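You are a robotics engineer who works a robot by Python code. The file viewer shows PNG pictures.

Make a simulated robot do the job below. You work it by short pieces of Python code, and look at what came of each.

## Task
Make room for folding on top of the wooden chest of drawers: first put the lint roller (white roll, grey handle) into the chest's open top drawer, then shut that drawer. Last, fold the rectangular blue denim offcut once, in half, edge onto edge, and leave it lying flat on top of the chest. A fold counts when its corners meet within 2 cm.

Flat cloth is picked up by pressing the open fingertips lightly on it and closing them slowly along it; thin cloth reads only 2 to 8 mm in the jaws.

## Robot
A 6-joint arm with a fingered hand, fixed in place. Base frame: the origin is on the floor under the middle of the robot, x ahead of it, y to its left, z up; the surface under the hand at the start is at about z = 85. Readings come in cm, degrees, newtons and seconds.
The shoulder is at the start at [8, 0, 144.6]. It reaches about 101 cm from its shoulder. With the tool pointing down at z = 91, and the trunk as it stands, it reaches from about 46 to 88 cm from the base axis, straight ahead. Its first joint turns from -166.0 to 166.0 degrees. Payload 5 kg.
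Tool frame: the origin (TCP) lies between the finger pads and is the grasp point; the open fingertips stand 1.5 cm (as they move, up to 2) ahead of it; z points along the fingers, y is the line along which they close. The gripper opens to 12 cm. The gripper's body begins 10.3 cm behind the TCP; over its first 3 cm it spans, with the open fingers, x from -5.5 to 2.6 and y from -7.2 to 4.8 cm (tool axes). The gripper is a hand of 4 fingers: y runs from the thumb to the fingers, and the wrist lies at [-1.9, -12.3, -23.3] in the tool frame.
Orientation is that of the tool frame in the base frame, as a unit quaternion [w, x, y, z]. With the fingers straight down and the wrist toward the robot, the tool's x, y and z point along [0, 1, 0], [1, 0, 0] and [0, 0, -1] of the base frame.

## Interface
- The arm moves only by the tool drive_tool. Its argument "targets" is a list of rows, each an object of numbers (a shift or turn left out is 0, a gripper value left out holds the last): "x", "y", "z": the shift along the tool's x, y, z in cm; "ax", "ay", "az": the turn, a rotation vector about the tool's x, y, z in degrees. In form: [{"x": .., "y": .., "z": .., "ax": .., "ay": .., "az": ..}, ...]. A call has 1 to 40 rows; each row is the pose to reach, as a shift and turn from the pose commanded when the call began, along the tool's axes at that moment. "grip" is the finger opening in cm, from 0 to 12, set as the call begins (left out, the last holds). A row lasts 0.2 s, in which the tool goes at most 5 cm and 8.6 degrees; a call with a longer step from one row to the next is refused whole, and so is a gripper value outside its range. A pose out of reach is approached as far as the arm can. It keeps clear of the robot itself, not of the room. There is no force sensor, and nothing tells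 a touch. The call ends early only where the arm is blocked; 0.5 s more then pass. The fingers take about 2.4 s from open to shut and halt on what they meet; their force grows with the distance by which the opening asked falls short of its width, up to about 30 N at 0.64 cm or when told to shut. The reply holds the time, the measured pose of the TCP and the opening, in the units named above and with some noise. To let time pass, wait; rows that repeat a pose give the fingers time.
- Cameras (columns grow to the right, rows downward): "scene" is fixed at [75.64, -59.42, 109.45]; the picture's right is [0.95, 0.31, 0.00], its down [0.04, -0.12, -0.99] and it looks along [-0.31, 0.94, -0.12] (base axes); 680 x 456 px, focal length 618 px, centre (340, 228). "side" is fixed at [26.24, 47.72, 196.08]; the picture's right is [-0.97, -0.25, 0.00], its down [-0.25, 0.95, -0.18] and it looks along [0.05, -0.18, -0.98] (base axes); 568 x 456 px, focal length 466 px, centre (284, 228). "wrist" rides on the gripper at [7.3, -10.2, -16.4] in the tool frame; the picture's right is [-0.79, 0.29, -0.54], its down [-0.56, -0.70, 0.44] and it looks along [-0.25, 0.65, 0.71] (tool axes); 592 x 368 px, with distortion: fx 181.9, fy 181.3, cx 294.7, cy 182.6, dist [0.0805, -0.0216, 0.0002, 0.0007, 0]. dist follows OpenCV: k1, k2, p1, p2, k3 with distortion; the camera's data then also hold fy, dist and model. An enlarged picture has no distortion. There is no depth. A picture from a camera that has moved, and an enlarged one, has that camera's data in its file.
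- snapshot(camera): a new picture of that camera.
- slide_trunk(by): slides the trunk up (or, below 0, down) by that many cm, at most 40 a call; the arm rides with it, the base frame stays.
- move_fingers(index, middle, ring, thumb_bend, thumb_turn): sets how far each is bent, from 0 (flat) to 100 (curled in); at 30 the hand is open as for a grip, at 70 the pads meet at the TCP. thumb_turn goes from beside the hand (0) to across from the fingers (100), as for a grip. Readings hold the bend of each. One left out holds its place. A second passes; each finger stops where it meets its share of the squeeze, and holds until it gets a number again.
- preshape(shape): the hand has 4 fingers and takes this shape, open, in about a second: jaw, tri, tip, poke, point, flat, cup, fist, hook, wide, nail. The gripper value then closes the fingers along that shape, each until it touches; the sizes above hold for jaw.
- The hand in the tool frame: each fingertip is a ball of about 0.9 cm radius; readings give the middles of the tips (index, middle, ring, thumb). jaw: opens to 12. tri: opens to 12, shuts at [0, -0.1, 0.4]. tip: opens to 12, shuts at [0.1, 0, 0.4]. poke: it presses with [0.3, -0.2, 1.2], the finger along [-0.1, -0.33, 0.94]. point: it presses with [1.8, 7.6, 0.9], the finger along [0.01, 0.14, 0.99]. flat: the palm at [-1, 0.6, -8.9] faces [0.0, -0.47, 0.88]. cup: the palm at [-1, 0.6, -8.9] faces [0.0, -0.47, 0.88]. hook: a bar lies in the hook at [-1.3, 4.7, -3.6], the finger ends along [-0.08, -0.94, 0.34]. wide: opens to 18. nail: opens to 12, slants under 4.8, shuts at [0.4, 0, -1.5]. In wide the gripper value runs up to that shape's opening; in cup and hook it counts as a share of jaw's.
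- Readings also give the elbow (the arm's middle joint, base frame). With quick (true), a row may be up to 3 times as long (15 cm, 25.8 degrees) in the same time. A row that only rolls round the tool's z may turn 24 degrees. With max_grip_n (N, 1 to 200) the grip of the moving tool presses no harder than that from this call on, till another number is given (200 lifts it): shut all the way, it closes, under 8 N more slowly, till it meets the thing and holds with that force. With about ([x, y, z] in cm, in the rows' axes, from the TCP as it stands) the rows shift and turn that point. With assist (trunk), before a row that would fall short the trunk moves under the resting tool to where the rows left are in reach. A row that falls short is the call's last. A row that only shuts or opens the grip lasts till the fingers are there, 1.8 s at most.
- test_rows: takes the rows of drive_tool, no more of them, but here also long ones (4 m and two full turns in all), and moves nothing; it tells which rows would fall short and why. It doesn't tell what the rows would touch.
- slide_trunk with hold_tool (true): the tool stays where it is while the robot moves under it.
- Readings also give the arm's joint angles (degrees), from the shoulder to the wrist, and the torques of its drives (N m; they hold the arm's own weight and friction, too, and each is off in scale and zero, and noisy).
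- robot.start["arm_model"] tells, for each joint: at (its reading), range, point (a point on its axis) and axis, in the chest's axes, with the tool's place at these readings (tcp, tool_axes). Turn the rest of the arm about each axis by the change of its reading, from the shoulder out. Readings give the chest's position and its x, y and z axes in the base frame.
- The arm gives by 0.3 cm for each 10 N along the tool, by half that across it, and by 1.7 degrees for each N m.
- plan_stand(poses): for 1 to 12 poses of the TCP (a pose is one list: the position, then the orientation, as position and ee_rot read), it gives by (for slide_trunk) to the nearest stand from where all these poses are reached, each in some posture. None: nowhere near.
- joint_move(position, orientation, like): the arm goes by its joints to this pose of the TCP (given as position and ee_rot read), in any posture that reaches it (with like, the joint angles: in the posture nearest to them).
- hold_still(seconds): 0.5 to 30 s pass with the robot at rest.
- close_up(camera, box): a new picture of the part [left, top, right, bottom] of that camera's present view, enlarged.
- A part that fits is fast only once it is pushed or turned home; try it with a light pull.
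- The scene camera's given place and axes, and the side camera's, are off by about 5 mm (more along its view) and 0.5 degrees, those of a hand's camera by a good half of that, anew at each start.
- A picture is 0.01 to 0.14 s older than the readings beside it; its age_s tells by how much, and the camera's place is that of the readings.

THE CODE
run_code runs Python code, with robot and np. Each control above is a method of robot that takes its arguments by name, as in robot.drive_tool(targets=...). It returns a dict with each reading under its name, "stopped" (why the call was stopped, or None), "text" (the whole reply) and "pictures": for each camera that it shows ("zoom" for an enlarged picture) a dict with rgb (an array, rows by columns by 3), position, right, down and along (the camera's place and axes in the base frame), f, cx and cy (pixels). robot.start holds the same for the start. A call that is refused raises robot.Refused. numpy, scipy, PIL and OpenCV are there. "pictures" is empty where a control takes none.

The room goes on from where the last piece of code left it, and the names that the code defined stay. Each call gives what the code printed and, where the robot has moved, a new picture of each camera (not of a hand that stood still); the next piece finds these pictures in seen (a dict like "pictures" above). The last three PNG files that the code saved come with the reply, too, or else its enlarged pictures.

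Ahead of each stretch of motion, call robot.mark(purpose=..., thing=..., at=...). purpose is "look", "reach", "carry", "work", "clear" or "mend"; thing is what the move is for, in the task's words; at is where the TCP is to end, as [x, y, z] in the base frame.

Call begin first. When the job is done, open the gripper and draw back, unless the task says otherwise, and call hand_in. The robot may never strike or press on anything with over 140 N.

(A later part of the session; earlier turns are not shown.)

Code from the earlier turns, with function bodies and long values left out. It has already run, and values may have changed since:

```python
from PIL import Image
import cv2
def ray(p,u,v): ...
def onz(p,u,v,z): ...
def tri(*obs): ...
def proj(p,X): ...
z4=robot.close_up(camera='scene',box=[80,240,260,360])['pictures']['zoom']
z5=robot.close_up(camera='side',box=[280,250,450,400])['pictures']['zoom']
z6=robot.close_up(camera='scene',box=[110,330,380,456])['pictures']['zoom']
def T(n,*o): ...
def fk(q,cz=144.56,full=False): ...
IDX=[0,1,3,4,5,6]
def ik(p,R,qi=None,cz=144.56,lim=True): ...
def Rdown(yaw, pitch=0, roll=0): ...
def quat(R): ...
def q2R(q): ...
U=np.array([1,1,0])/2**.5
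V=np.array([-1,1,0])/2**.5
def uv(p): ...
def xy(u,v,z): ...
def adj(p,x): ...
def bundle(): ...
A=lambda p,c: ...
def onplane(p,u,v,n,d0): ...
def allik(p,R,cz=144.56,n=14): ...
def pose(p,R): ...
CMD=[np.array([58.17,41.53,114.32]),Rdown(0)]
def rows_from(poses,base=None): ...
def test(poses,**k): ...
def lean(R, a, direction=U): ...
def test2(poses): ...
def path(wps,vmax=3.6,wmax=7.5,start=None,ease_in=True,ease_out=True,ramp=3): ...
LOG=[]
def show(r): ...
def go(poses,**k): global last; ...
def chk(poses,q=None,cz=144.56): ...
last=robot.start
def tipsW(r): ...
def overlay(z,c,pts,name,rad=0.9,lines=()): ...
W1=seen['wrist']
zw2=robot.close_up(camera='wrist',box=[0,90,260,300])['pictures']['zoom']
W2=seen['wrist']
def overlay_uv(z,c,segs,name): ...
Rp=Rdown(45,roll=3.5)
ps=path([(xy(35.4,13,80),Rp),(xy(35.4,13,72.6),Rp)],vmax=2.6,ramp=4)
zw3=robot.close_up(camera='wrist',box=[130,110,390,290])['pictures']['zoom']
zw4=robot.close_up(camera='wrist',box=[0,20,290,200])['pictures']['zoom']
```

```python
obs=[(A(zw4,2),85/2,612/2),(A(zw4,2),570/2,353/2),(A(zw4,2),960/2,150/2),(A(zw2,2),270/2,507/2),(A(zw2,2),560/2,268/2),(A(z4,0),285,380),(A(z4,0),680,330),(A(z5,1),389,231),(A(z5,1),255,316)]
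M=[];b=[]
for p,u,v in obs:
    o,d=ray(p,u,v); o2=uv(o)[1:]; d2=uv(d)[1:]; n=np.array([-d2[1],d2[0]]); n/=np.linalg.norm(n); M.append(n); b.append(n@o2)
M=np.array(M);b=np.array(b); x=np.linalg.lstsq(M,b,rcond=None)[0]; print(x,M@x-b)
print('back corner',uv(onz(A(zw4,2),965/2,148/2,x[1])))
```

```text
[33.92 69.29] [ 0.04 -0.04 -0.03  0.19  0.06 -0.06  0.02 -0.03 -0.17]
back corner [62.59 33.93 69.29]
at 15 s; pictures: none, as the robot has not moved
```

```python
r=go([(xy(35.4,13,72.25),Rp)])
robot.mark(purpose='clear',thing='lint roller',at=[float(a) for a in xy(35.2,13,88)])
r=go([(xy(35.4,13,72.25),Rp)],grip=5.0)
zw3=robot.close_up(camera='wrist',box=[130,110,390,290])['pictures']['zoom']
```

```text
stopped None t 15.2 pos [15.91, 34.24, 72.28] uv [35.46 12.96 72.28] w 1.26
 err [0.07 0.02 0.03] rot [ 0.13 -0.08 -0.18]
 q [-86.3, -19.1, 0.0, 99.6, -27.1, -52.6, 53.9] tq [-0.56, 2.52, 0.1, 5.22, -0.74, 1.18, -0.15]
 tips [[0.67, 1.33, 0.63], [-1.42, 1.38, 0.39], [-3.53, 1.64, -0.06], [-0.04, -2.39, 0.51]] bend [66.0, 66.0, 66.0, 62.0, 100.0] chest z 144.56
stopped None t 16.8 pos [15.91, 34.24, 72.27] uv [35.46 12.96 72.27] w 4.95
 err [0.07 0.02 0.02] rot [ 0.13 -0.08 -0.18]
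 q [-86.3, -19.1, 0.0, 99.6, -27.1, -52.5, 53.9] tq [-0.07, 2.58, -0.21, 4.74, -0.66, 1.1, -0.19]
 tips [[0.81, 3.41, 0.47], [-1.35, 3.43, 0.52], [-3.45, 3.46, 0.01], [0.02, -3.6, 0.42]] bend [53.0, 53.0, 53.0, 53.0, 100.0] chest z 144.56
at 17 s; pictures: scene, wrist, side, 083_zoom.png
```

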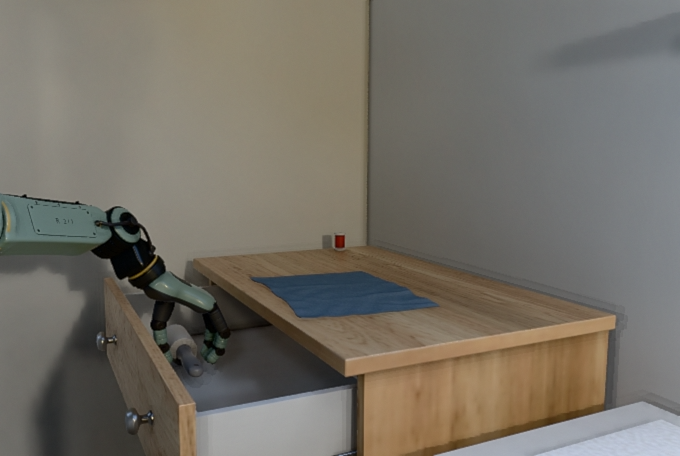

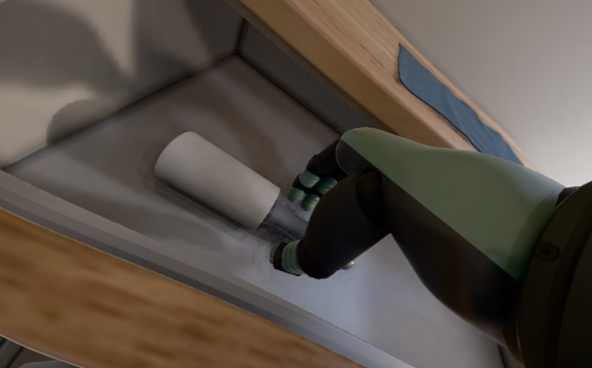

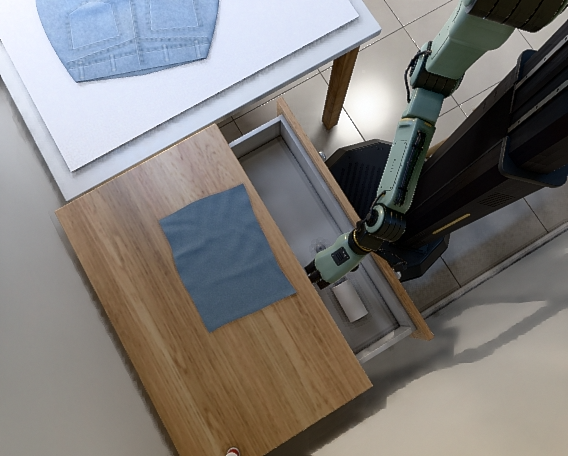

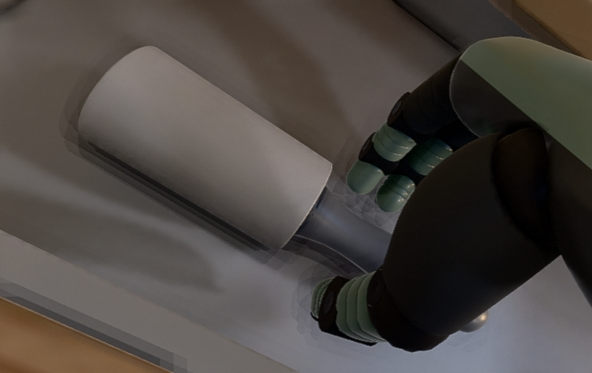

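```python
def Rpush(yaw,a): return lean(Rdown(yaw),a)
def cand(v,yaw,a0,a1,u0=18.6):
    up=[(xy(35.2,13,80),Rdown(45)),(xy(33.5,13,87),Rdown(62)),(xy(26,(13+v)/2,88),Rpush((45+yaw)/2+20,a0/2)),(xy(u0,v,85),Rpush(yaw,a0)),(xy(u0,v,77),Rpush(yaw,a0))]
    p1=path(up,vmax=3.2,wmax=7.5)
    p2=path([(xy(39.6,v,76.5),Rpush(yaw,a1))],start=p1[-1],vmax=2.0)
    return p1,p2
for v,yaw,a0,a1 in [(12,135,8,22),(14,135,8,22),(14,125,8,22),(14,135,20,20),(14,145,15,22)]:
    p1,p2=cand(v,yaw,a0,a1)
    q=np.array(last['joint angles']); Q=[];E=0;EL=[]
    for p,R in p1+p2:
        q,e=ik(p,R,q); Q.append(q[IDX]); E=max(E,e); EL.append(fk(q,full=True)[2][3])
    Q=np.array(Q)
    print(v,yaw,a0,a1,len(p1),len(p2),'err %.2f'%E,'min',Q.min(0).round(0),'max',Q.max(0).round(0),'maxstep',np.abs(np.diff(Q,axis=0)).max(0).round(0),'elbow at start',EL[len(p1)-1].round(0))
    print('   ',test2((p1+p2)[::-1][:40][::-1]))
```

```text
12 135 8 22 20 14 err 0.00 min [-88. -37. 101. -27. -72. -96.] max [-56. -14. 134.  36. -54.  53.] maxstep [ 3.  3.  6.  6.  5. 11.] elbow at start [  1. -19. 109.]
    every row is in reach
14 135 8 22 20 14 err 0.00 min [-88. -36. 101. -27. -71. -92.] max [-60. -14. 133.  35. -54.  53.] maxstep [ 4.  2.  6.  6.  5. 11.] elbow at start [  4. -19. 109.]
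    every row is in reach
14 125 8 22 19 14 err 0.00 min [-88. -38. 101. -27. -70. -84.] max [-61. -16. 134.  35. -49.  53.] maxstep [ 5.  3.  6.  6.  5. 10.] elbow at start [  5. -21. 109.]
    every row is in reach
14 135 20 20 21 14 err 0.00 min [-92. -41. 101. -27. -70. -91.] max [-60. -13. 134.  35. -40.  53.] maxstep [ 7.  3.  6.  5.  5. 10.] elbow at start [  9. -22. 110.]
    every row is in reach
14 145 15 22 22 14 err 0.00 min [-89. -36. 100. -27. -70. -99.] max [-60. -11. 133.  34. -54.  53.] maxstep [ 4.  2.  6.  6.  5. 10.] elbow at start [  5. -20. 109.]
    every row is in reach
at 17 s; pictures: scene, wrist, side
```

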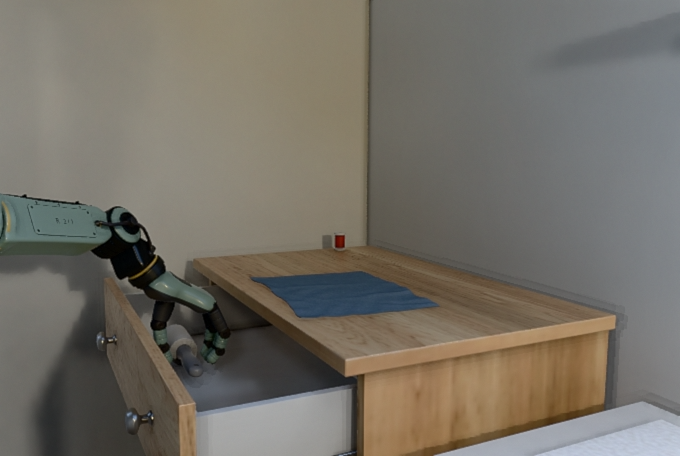

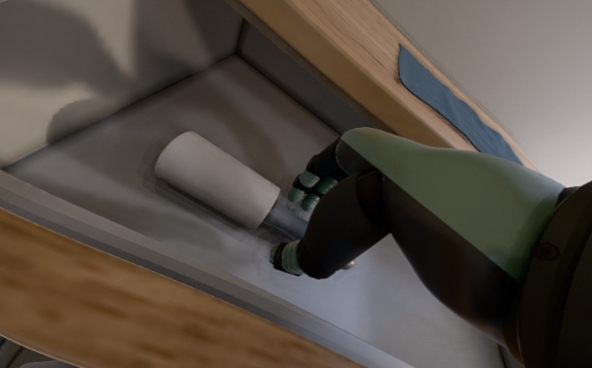

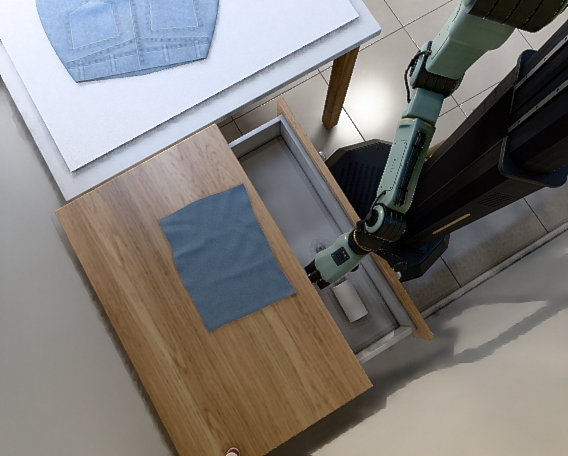

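```python
p1,p2=cand(12,135,15,22)
print(test2(p1+p2))
robot.mark(purpose='reach',thing='open top drawer',at=[float(a) for a in p1[-1][0]])
r=go(p1)
zb=robot.close_up(camera='scene',box=[20,250,260,440])['pictures']['zoom']
```

```text
every row is in reach
stopped None t 21.3 pos [4.79, 21.66, 76.96] uv [18.7  11.93 76.96] w 4.9
 err [ 0.12  0.02 -0.04] rot [-0.28  0.08  0.04]
 q [-76.3, -38.4, 0.0, 117.5, 31.4, -51.5, -77.4] tq [-0.04, -4.97, 0.01, 4.52, 0.98, 0.97, -0.15]
 tips [[0.81, 3.41, 0.47], [-1.35, 3.43, 0.52], [-3.45, 3.46, 0.01], [0.02, -3.6, 0.42]] bend [53.0, 53.0, 53.0, 53.0, 100.0] chest z 144.56
at 21 s; pictures: scene, wrist, side, 093_zoom.png
```

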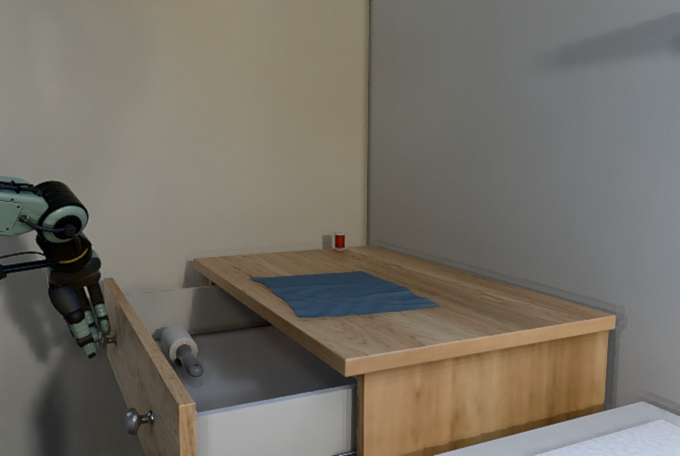

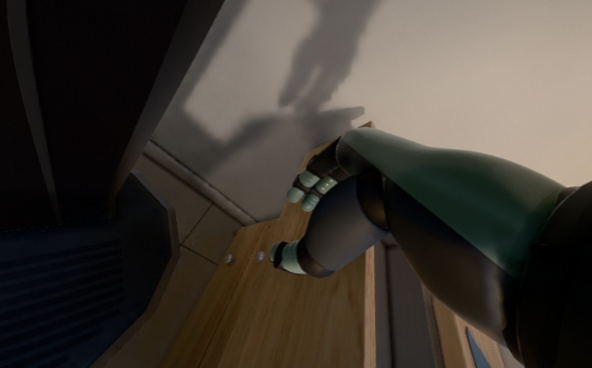

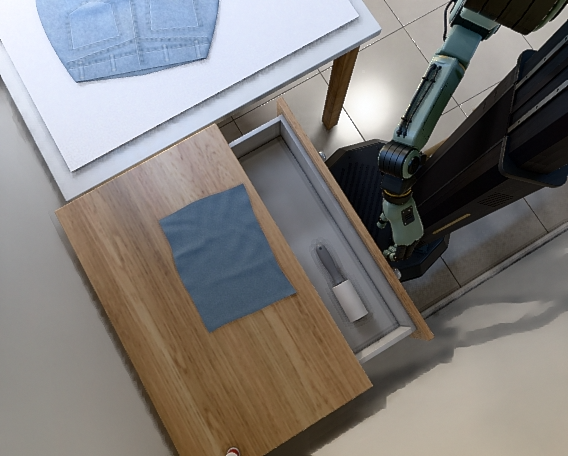

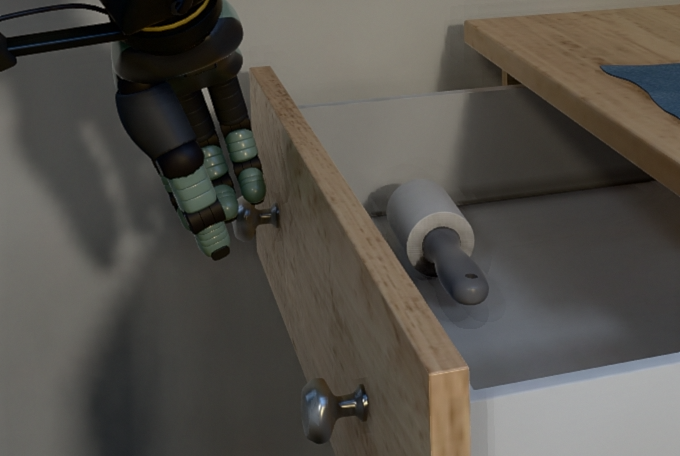

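```python
zq=robot.close_up(camera='scene',box=[300,340,410,450])['pictures']['zoom']
for v in (-32.8,-33.1): print('near outer',uv(onplane(A(z6,0),641,300,V,v)))
for v in (-31.0,-31.3): print('near inner',uv(onplane(A(z6,0),623,300,V,v)))
def tri_vert(*obs):
    M=[];b=[]
    for p,u,v in obs:
        o,d=ray(p,u,v); o2=uv(o)[:2]; d2=uv(d)[:2]; n=np.array([-d2[1],d2[0]]); n/=np.linalg.norm(n); M.append(n); b.append(n@o2)
    return np.linalg.lstsq(np.array(M),np.array(b),rcond=None)[0]
for v in (38.4,38.8): print('far outer',uv(onplane(A(z4,0),488,160,V,v)),uv(onplane(A(zw2,2),541/2,50/2,V,v)))
for v in (36.6,37): print('far inner',uv(onplane(A(z4,0),497,165,V,v)),uv(onplane(A(zw2,2),580/2,60/2,V,v)))
W3=seen['wrist']
zw5=robot.close_up(camera='wrist',box=[170,180,400,368])['pictures']['zoom']
```

```text
near outer [ 46.52 -32.8   79.82]
near outer [ 46.35 -33.1   79.96]
near inner [ 46.51 -31.    79.15]
near inner [ 46.34 -31.3   79.29]
far outer [46.24 38.4  79.71] [46.19 38.4  77.08]
far outer [46.34 38.8  79.62] [46.66 38.8  76.45]
far inner [46.3  36.6  79.76] [46.12 36.6  78.15]
far inner [46.4  37.   79.67] [46.64 37.   77.48]
at 21 s; pictures: 095_zoom.png, 096_zoom.png
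```

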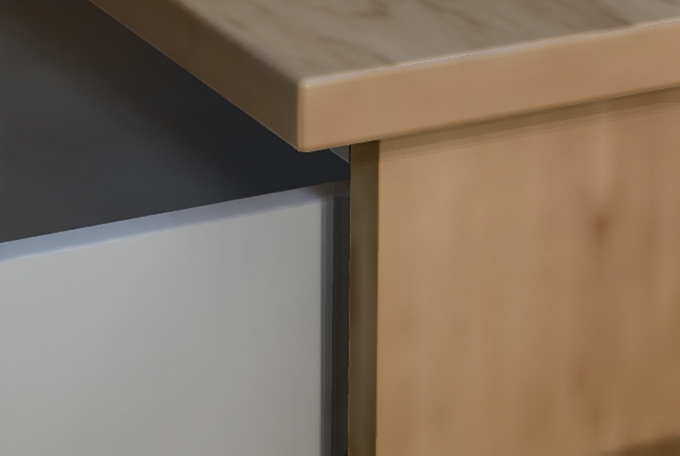

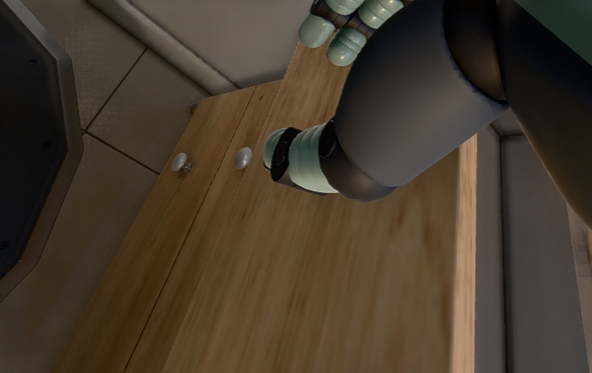

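```python
E=xy(40.8,12,76.2)
p2=path([(E,Rpush(135,28))],vmax=1.8,ramp=5)
chk(p2[::3]); print(test2(p2))
robot.mark(purpose='work',thing='open top drawer',at=[float(a) for a in E])
r=go(p2)
zq2=robot.close_up(camera='scene',box=[300,340,410,450])['pictures']['zoom']
zb=robot.close_up(camera='scene',box=[150,230,390,420])['pictures']['zoom']
```

```text
0 [18.92 12.   76.99] [-76. -38. 117.  32. -51. -78.] elbow [  3. -21. 110.] 
1 [21.84 12.   76.88] [-71. -35. 116.  33. -54. -84.] elbow [  1. -19. 109.] 
2 [27.03 12.   76.7 ] [-64. -30. 113.  35. -57. -90.] elbow [  1. -15. 107.] 
3 [32.37 12.   76.5 ] [-61. -24. 109.  36. -58. -95.] elbow [  1. -12. 106.] 
4 [37.56 12.   76.32] [-58. -19. 104.  37. -58. -98.] elbow [  3.  -8. 105.] 
5 [40.48 12.   76.21] [ -57.  -16.  101.   38.  -57. -101.] elbow [  4.  -6. 104.] 
every row is in reach
stopped None t 25.1 pos [19.98, 36.99, 76.0] uv [40.28 12.03 76.  ] w 4.87
 err [-0.38 -0.35 -0.2 ] rot [-0.35  0.05  1.05]
 q [-56.6, -15.6, 0.0, 100.8, 37.9, -58.0, -101.6] tq [2.02, 12.92, -0.01, 8.41, 1.57, 3.85, -0.37]
 tips [[0.81, 3.41, 0.47], [-1.35, 3.43, 0.52], [-3.57, 3.44, 0.01], [0.02, -3.6, 0.42]] bend [53.0, 53.0, 54.0, 53.0, 100.0] chest z 144.54
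at 25 s; pictures: scene, wrist, side, 099_zoom.png, 100_zoom.png
```

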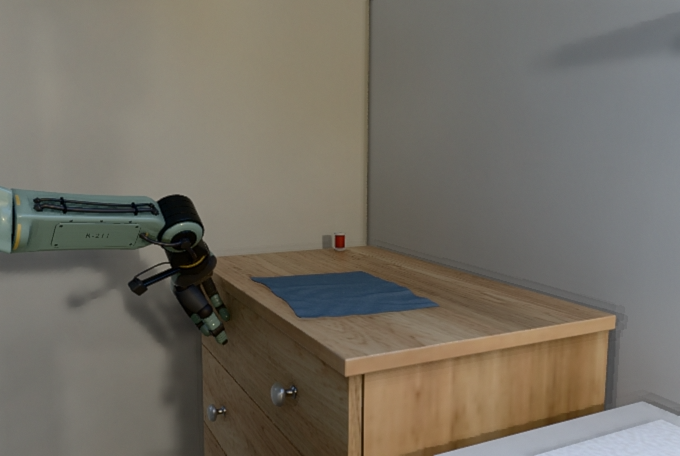

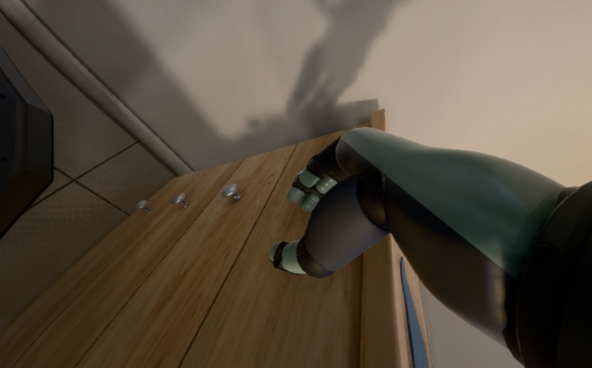

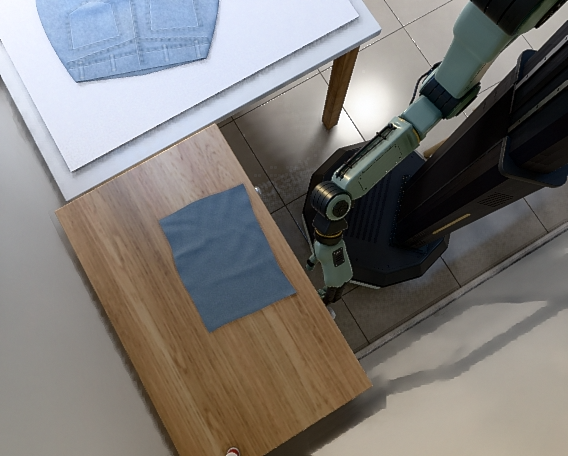

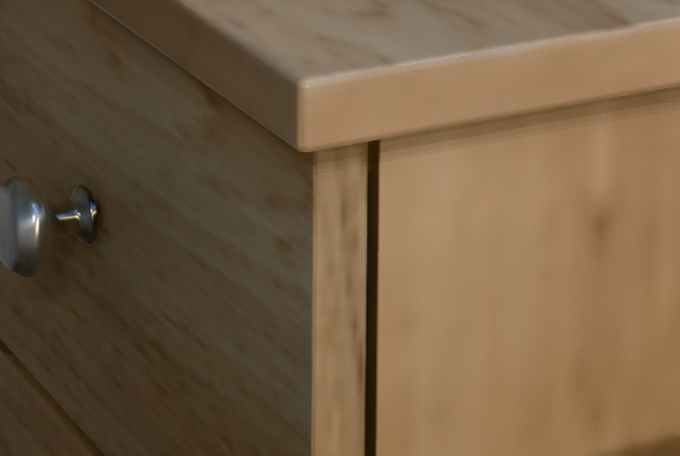

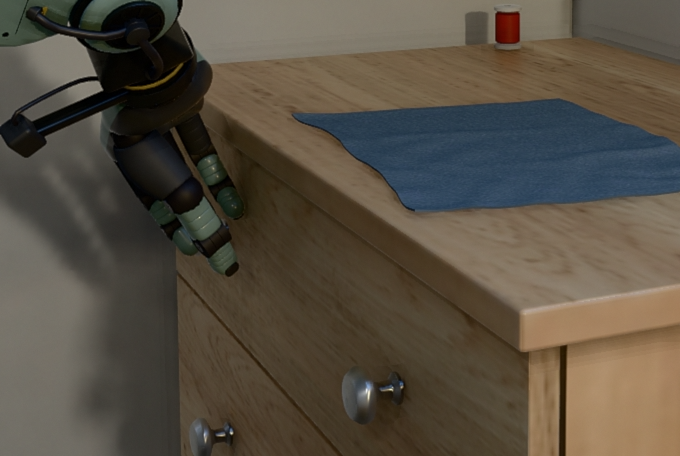

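```python
zq3=robot.close_up(camera='scene',box=[170,310,290,430])['pictures']['zoom']
zs1=robot.close_up(camera='side',box=[140,175,320,340])['pictures']['zoom']
zcl=robot.close_up(camera='scene',box=[240,250,450,330])['pictures']['zoom']
Image.fromarray(zq3['rgb']).save('a.png')
def big(z,name,k=2,gain=1.0):
    im=Image.fromarray(np.clip(z['rgb'].astype(float)*gain,0,255).astype(np.uint8)); im.resize((im.width*k,im.height*k),Image.LANCZOS).save(name)
big(zs1,'b.png',gain=1.5); big(zcl,'c.png',gain=1.5)
def clothmask(z):
    im=cv2.GaussianBlur(z['rgb'].astype(np.float32),(0,0),0.8)
    m=((im[...,2]-im[...,0])>0.12*im[...,2]+3)&(im[...,2]>im[...,1])
    n,lab,st,_=cv2.connectedComponentsWithStats(m.astype(np.uint8))
    return (lab==1+np.argmax(st[1:,4])).astype(np.uint8)
for n,a,b in [('near_front',(zcl,188,313),(zs1,320,36))]: pass
m=clothmask(zs1); c=max(cv2.findContours(m,cv2.RETR_EXTERNAL,cv2.CHAIN_APPROX_NONE)[0],key=len)[:,0]
C0=np.array([uv(onz(A(zs1,1),x,y,85.25)) for x,y in c])
for n,d in dict(near_front=(-1,-1),near_back=(1,-1),far_back=(1,1),far_front=(-1,1)).items():
    i=np.argmax(C0[:,:2]@d); print(n,C0[i],c[i])
```

```text
near_front [ 45.15 -16.84  85.25] [319  24]
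near_back [ 67.22 -19.12  85.25] [ 88 126]
far_back [69.51 10.23 85.25] [227 434]
far_front [47.48 12.59 85.25] [466 324]
at 25 s; pictures: a.png, b.png, c.png
```

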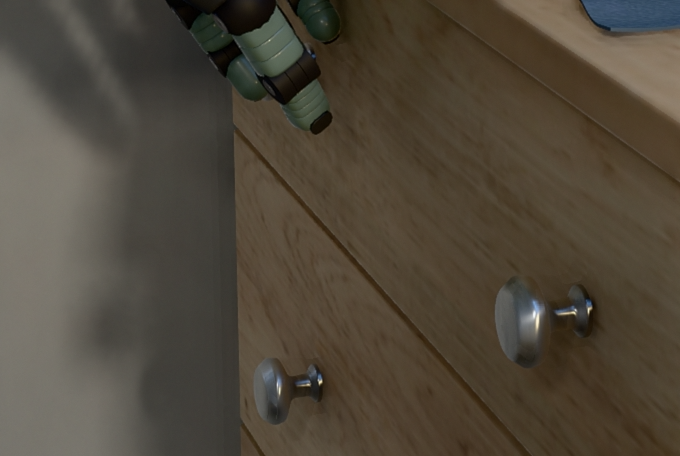

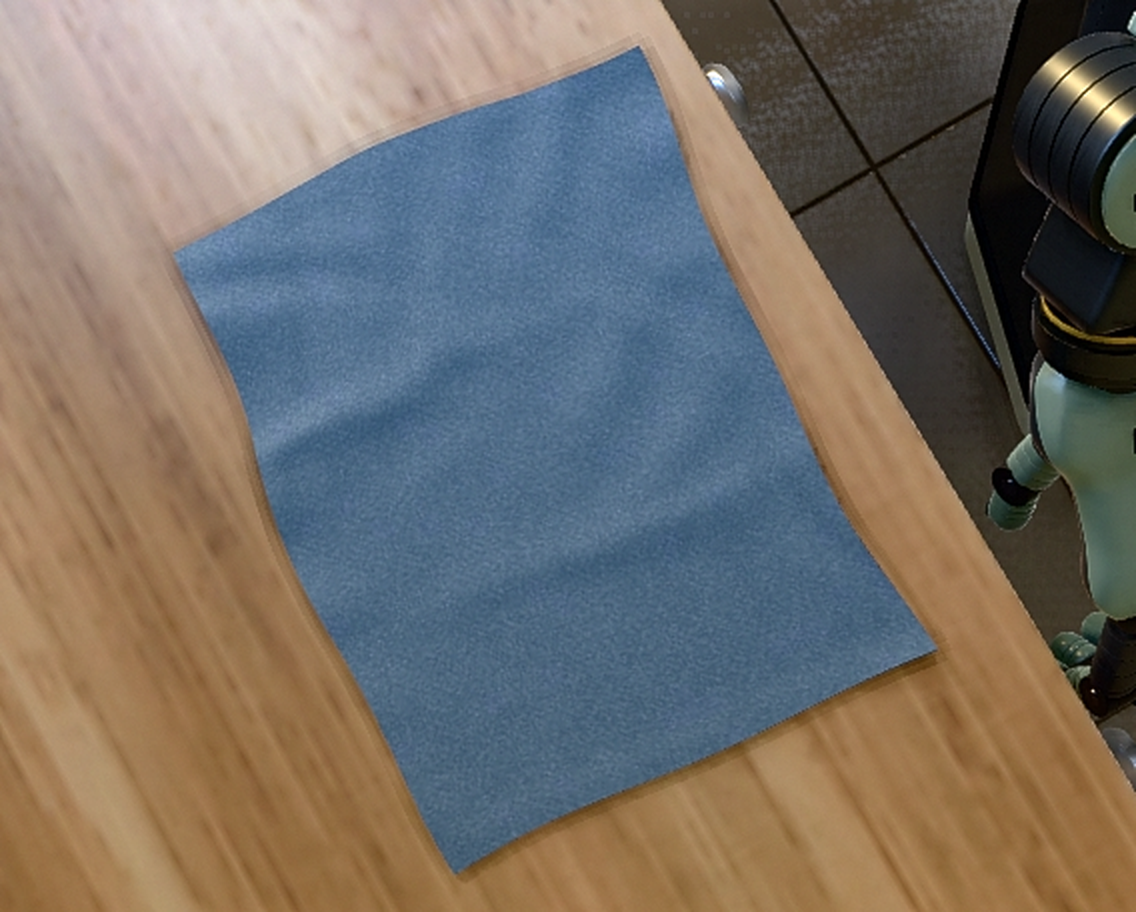

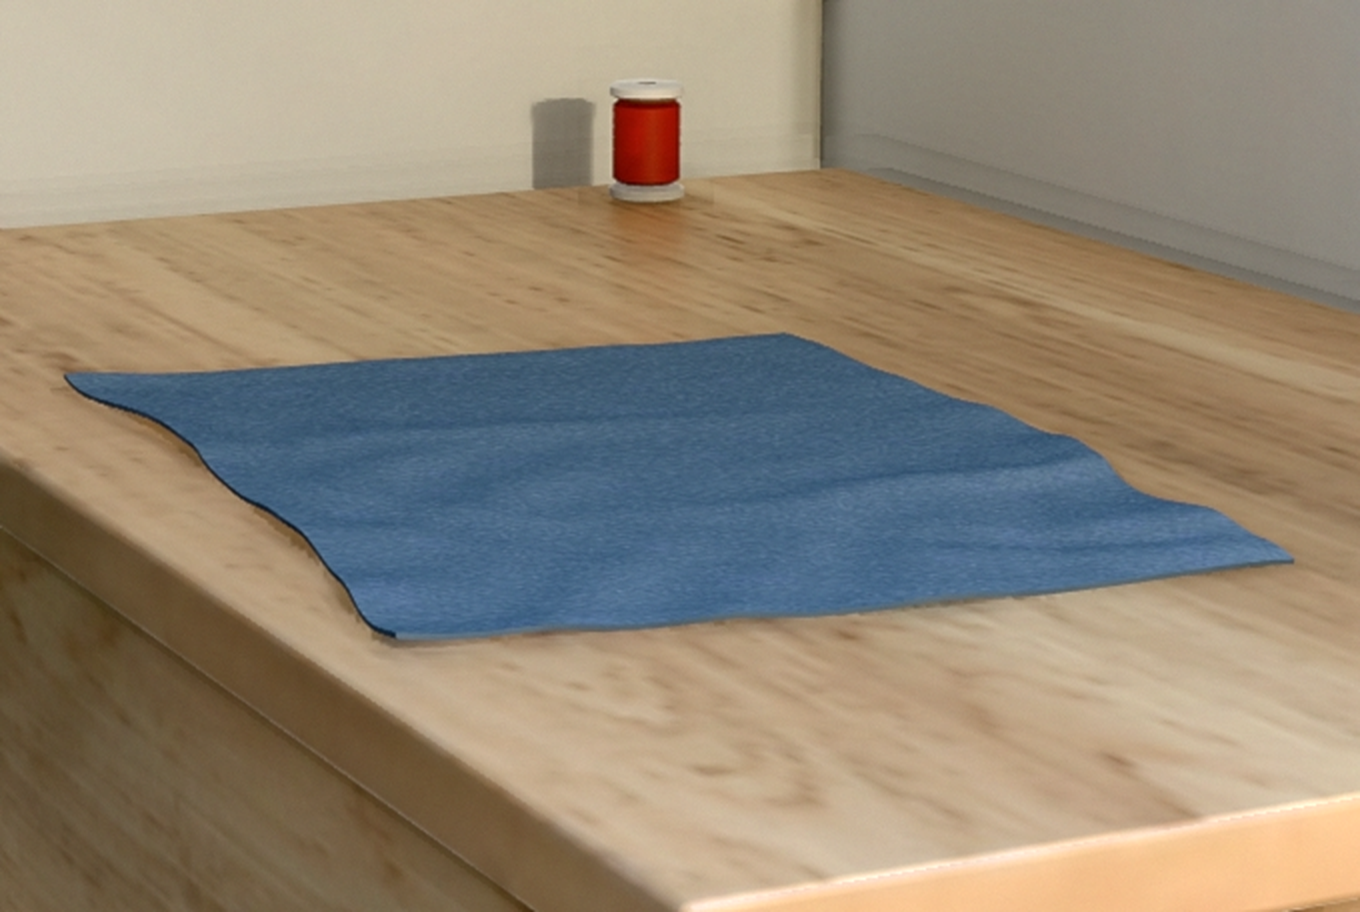

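```python
import time
NF,NB,FB,FF=[np.array(a) for a in [(45.15,-16.84),(67.22,-19.12),(69.51,10.23),(47.48,12.59)]]
e_l=((FB+FF)-(NB+NF))/2; Lc=np.linalg.norm(e_l); e_l/=Lc; e_w=np.array([e_l[1],-e_l[0]]); O=(NB+NF)/2
def cl(p): 
    d=np.array(p)[...,:2]-O; return np.stack([d@e_w,d@e_l],-1)
def cw(a,s,z): 
    p=O+a*e_w+s*e_l; return xy(p[0],p[1],z)
CL=cl(C0)
for a in (-8,-4,-2,0,2,4,8):
    k=np.abs(CL[:,0]-a)<0.3; print(a,CL[k,1].min().round(2),CL[k,1].max().round(2))
EL=e_l[0]*U+e_l[1]*V; EW=e_w[0]*U+e_w[1]*V
yawc=np.degrees(np.arctan2(EL[1],EL[0])); print(yawc,Lc)
k=np.abs(CL[:,0])<0.5; s_edge=CL[k,1].min()
Rc=Rdown(yawc,pitch=1)
PIN=cw(0,s_edge+0.65+2.85,86.4)
ps=path([(xy(37.6,11.5,78.5),Rpush(135,26)),(xy(37.3,8,88.5),Rpush(134,16)),(xy(47,-5,92.5),Rpush(132,7)),(PIN+[0,0,2.2],Rc)],vmax=3.4)
chk(ps[::2]); print(test2(ps+[(PIN,Rc)]))
for s,z,a in [(8,93,0),(15,96,-10),(21,93,-25),(25,88,-45),(30,92,-45)]:
    p=cw(0,s,z);R=Rdown(yawc,pitch=a); q,e=ik(p,R,np.array([-50,20,0,80,40,-90,-100.])); print(s,z,a,q[IDX].round(0),round(e,2))
```

```text
-8 0.06 29.66
-4 -0.37 29.64
-2 -0.61 29.64
0 -0.8 29.57
2 -0.84 29.43
4 -0.75 29.25
8 -0.44 29.08
130.50589617213265 29.480641105647617
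0 [39.97 11.93 76.59] [ -57.  -16.  102.   37.  -58. -100.] elbow [  4.  -7. 104.] 
1 [37.51 11.17 79.88] [-56. -19. 111.  36. -65. -95.] elbow [  3.  -8. 105.] 
2 [37.32  9.39 86.06] [-51. -17. 120.  35. -82. -88.] elbow [  3.  -6. 104.] 
3 [38.56  5.15 90.22] [-42. -11. 123.  38. -98. -86.] elbow [  5.  -3. 104.] 
4 [42.43  0.27 91.82] [ -34.   -2.  118.   41. -107.  -87.] elbow [ 10.   1. 104.] 
5 [46.63 -4.56 92.49] [ -29.    7.  109.   41. -112.  -88.] elbow [ 16.   4. 105.] 
6 [50.8  -9.4  91.77] [ -25.   15.   96.   41. -113.  -92.] elbow [ 21.   6. 106.] 
7 [ 54.65 -13.52  89.81] [ -22.   23.   80.   39. -111.  -97.] elbow [ 26.   7. 109.] 
8 [ 56.4  -15.29  88.6 ] [ -22.   27.   72.   38. -109. -100.] elbow [ 29.   8. 110.] 
every row is in reach
8 93 0 [ -27.   26.   82.   39. -112.  -89.] 0.0
15 96 -10 [ -39.   26.   91.   30. -114.  -79.] 0.0
21 93 -25 [ -53.   26.   86.   12. -110.  -73.] 0.0
25 88 -45 [ -65.   31.   67.   -7. -102.  -67.] 0.0
30 92 -45 [ -69.   36.   67.   -7. -106.  -63.] 0.0
at 25 s; pictures: scene, wrist, side
```

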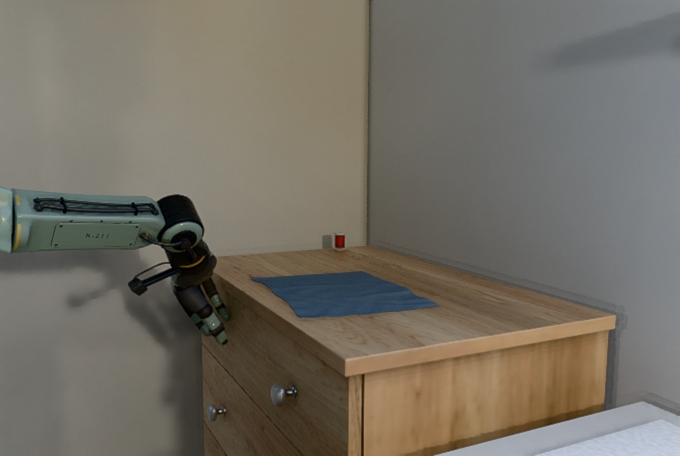

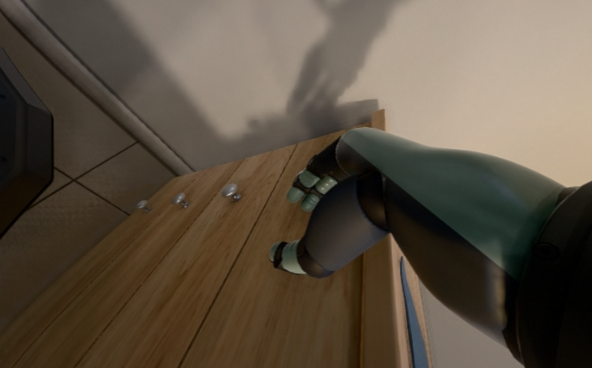

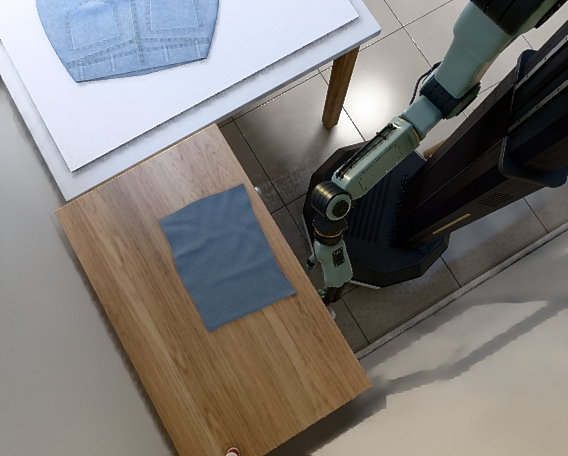

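```python
for s,z,a in [(2.7,86.4,1),(8,93,0),(15,96,0),(21,93,-25),(25,87,-45),(32,92,-45)]:
    p=cw(0,s,z);R=Rdown(yawc,pitch=a); q,e=ik(p,R,np.array([-50,20,0,80,40,-90,-100.]),150.56); print(s,z,a,q[IDX].round(0),round(e,2))
robot.mark(purpose='clear',thing='drawer',at=[float(a) for a in xy(37.6,11.3,84)])
r=go(path([(xy(37.6,11.3,78),Rpush(135,26))],vmax=2.5,ramp=2),grip=3.8)
r=robot.slide_trunk(by=6); CMD[0]=CMD[0]+[0,0,6]; last=r; show(r)
CZ=r['chest position'][2]
ps=path([(xy(38,8.5,89),Rpush(134,18)),(xy(47,-4,92),Rpush(132,8)),(PIN+[0,0,2.0],Rc)],vmax=3.4)
chk(ps[::2],cz=CZ); t=test2(ps+[(PIN,Rc)]); print(t)
if t.startswith('every'):
    robot.mark(purpose='reach',thing='blue denim offcut',at=[float(a) for a in PIN])
    r=go(ps)
```

```text
2.7 86.4 1 [ -22.   29.   56.   36.  -97. -109.] 0.0
8 93 0 [ -27.   25.   74.   37. -105.  -96.] 0.0
15 96 0 [ -35.   23.   81.   38. -105.  -86.] 0.0
21 93 -25 [ -53.   25.   79.   12. -101.  -75.] 0.0
25 87 -45 [-65.  32.  54.  -7. -90. -65.] 0.0
32 92 -45 [-71.  38.  53.  -7. -95. -60.] 0.0
stopped None t 26.1 pos [18.53, 34.64, 78.05] uv [37.6  11.39 78.05] w 3.62
 err [-0.07  0.06  0.05] rot [ 0.11 -0.37  0.13]
 q [-56.4, -19.5, 0.0, 107.5, 36.6, -60.7, -98.2] tq [-0.57, 2.77, -0.09, 4.5, 1.21, 0.89, -0.11]
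 tips [[0.84, 2.63, 0.52], [-1.41, 2.76, 0.5], [-3.6, 2.93, 0.01], [-0.01, -2.84, 0.36]] bend [57.0, 57.0, 57.0, 59.0, 100.0] chest z 144.63
stopped None t 27.4 pos [18.55, 34.63, 83.98] uv [37.6  11.37 83.98] w 3.64
 err [-0.05  0.05 -0.02] rot [ 0.07 -0.27  0.14]
 q [-56.4, -19.4, 0.0, 107.3, 36.6, -60.6, -98.2] tq [-0.23, 1.92, 0.12, 4.95, 1.2, 0.73, -0.11]
 tips [[0.9, 2.8, 0.46], [-1.41, 2.76, 0.5], [-3.6, 2.93, 0.01], [-0.01, -2.84, 0.36]] bend [57.0, 57.0, 57.0, 58.0, 100.0] chest z 150.68
0 [37.61 10.97 84.86] [-55. -19. 109.  36. -64. -97.] elbow [  2.  -8. 111.] 
1 [37.96  8.72 88.84] [-49. -16. 114.  36. -79. -92.] elbow [  3.  -6. 110.] 
2 [40.88  3.46 90.97] [-39.  -9. 112.  38. -92. -93.] elbow [  6.  -2. 110.] 
3 [44.95 -1.48 91.87] [ -32.   -0.  105.   39. -100.  -94.] elbow [ 11.   2. 110.] 
4 [48.99 -6.53 91.81] [ -27.    9.   94.   39. -104.  -97.] elbow [ 17.   5. 111.] 
5 [ 53.01 -11.4   90.43] [ -24.   18.   79.   38. -104. -101.] elbow [ 23.   7. 113.] 
6 [ 55.84 -14.66  88.78] [ -22.   26.   64.   37. -101. -105.] elbow [ 28.   8. 116.] 
every row is in reach
stopped None t 30.7 pos [50.69, 29.16, 88.42] uv [ 56.46 -15.22  88.42] w 3.64
 err [0.   0.09 0.02] rot [ 0.05  0.14 -0.01]
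 q [-21.6, 28.0, 0.0, 60.1, 36.3, -100.1, -106.2] tq [-0.29, 20.37, -0.06, 3.51, 1.45, -0.3, -0.16]
 tips [[0.9, 2.8, 0.46], [-1.41, 2.76, 0.5], [-3.6, 2.93, 0.01], [-0.01, -2.84, 0.36]] bend [57.0, 57.0, 57.0, 58.0, 100.0] chest z 150.68
at 31 s; pictures: scene, wrist, side
```

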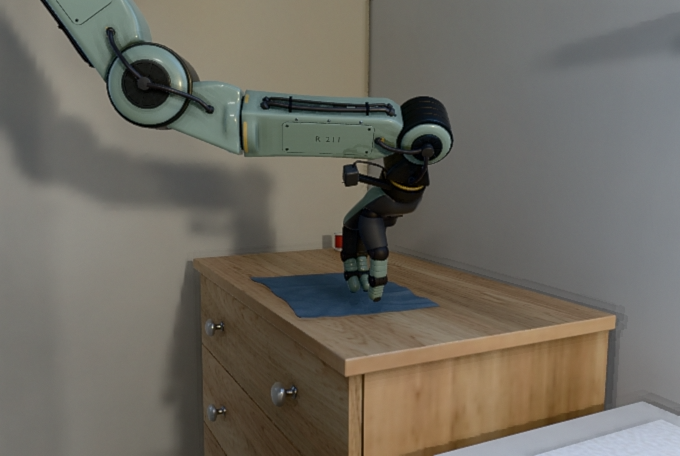

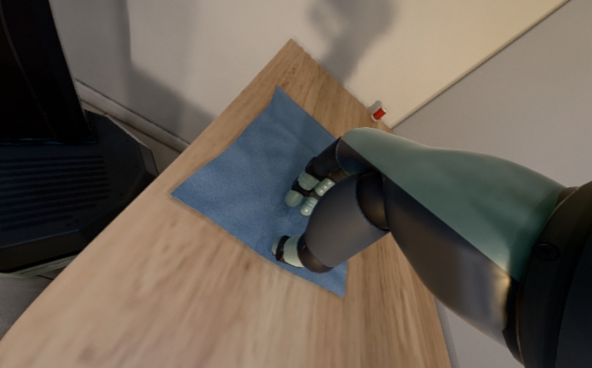

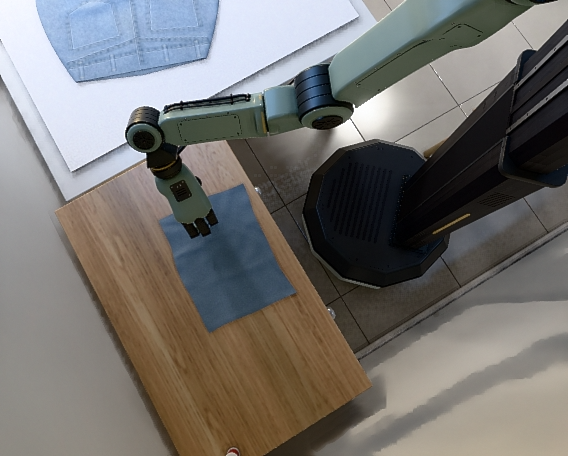

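```python
zw6=robot.close_up(camera='wrist',box=[160,160,370,305])['pictures']['zoom']
zb6=robot.close_up(camera='scene',box=[285,245,445,335])['pictures']['zoom']
ol=[(xy(*C0[i]),xy(*C0[(i+8)%len(C0)])) for i in range(0,len(C0),16)]
tp=tipsW(last); foot=[(t,np.r_[t[:2],85.25]) for t in tp]
overlay(zw6,2,tp,'a.png',lines=ol+foot); overlay(zb6,0,tp,'b.png',lines=ol+foot)
for n in 'ab':
    im=Image.open(n+'.png'); im.resize((im.width*2,im.height*2),Image.LANCZOS).save(n+'.png')
print([cl(uv(t)) for t in tp])
import shutil,importlib,os
print(shutil.which('gcc'),shutil.which('cc'),os.cpu_count(),[m for m in ('numba','matplotlib') if importlib.util.find_spec(m)])
```

```text
[array([-0.84,  5.58]), array([1.47, 5.54]), array([3.66, 5.7 ]), array([ 0.07, -0.06])]
None None 2 []
at 31 s; pictures: a.png, b.png
```

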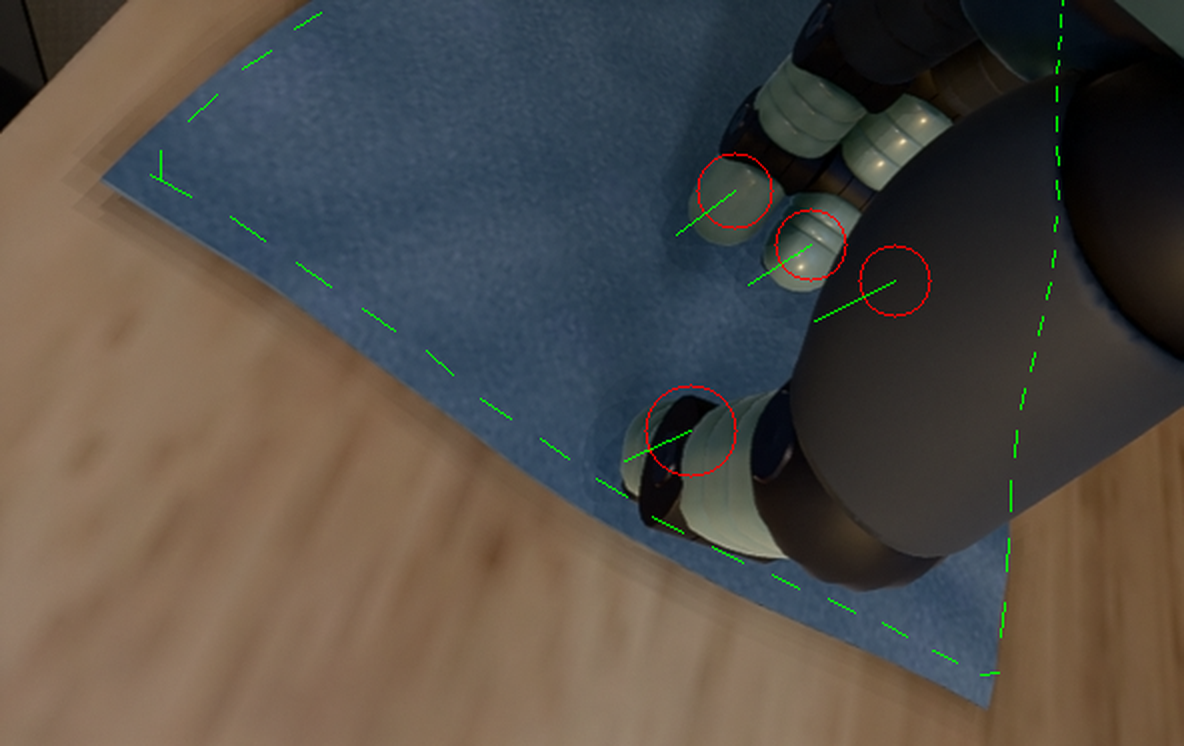

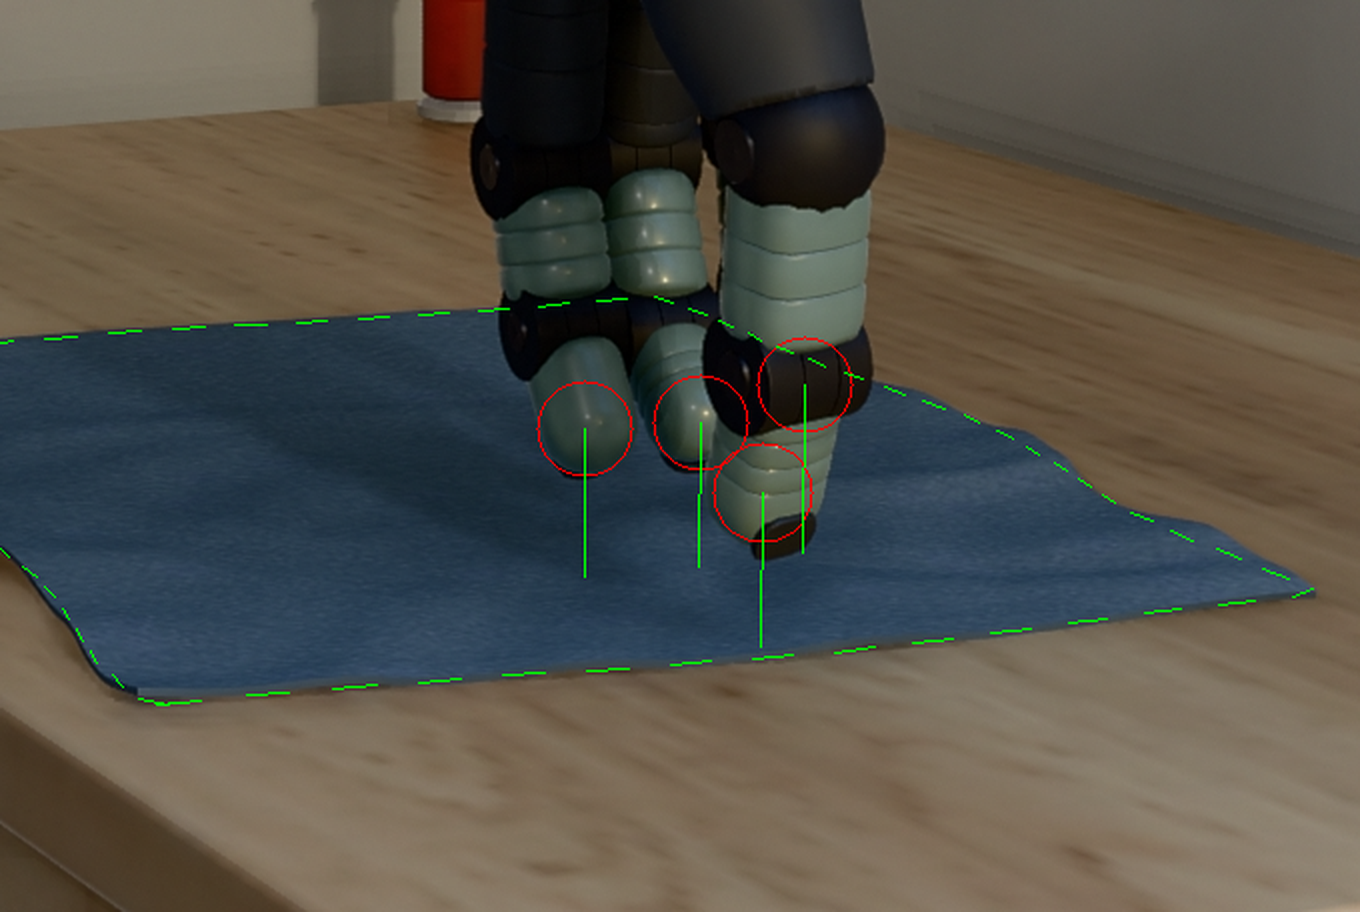

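```python
rH=last
zw7=robot.close_up(camera='wrist',box=[240,25,400,135])['pictures']['zoom']
big(zw7,'a.png'); big(zw6,'b.png',gain=1.3)
def crop(p,box,k,name):
    im=Image.fromarray(p['rgb']).crop(box); im.resize((im.width*k,im.height*k),Image.BICUBIC).save(name)
im=Image.new('RGB',(1200,800))
im.paste(Image.fromarray(W1['rgb']).crop((140,310,360,368)).resize((1100,290),Image.BICUBIC),(0,0))
im.paste(Image.fromarray(W2['rgb']).crop((80,30,140,90)).resize((480,480),Image.BICUBIC),(0,300))
im.paste(Image.fromarray(W2['rgb']).crop((290,110,350,170)).resize((480,480),Image.BICUBIC),(500,300))
im.save('c.png')
print([ (i,r['position']) for i,r in enumerate(LOG)])
```

```text
[(0, [62.25, 21.36, 95.07]), (1, [62.31, 21.42, 88.09]), (2, [62.2, 21.36, 88.05]), (3, [61.61, 21.71, 93.41]), (4, [15.85, 34.07, 89.04]), (5, [15.76, 34.16, 72.55]), (6, [15.91, 34.24, 72.28]), (7, [15.91, 34.24, 72.27]), (8, [4.79, 21.66, 76.96]), (9, [19.98, 36.99, 76.0]), (10, [18.53, 34.64, 78.05]), (11, [50.69, 29.16, 88.42])]
at 31 s; pictures: a.png, b.png, c.png
```

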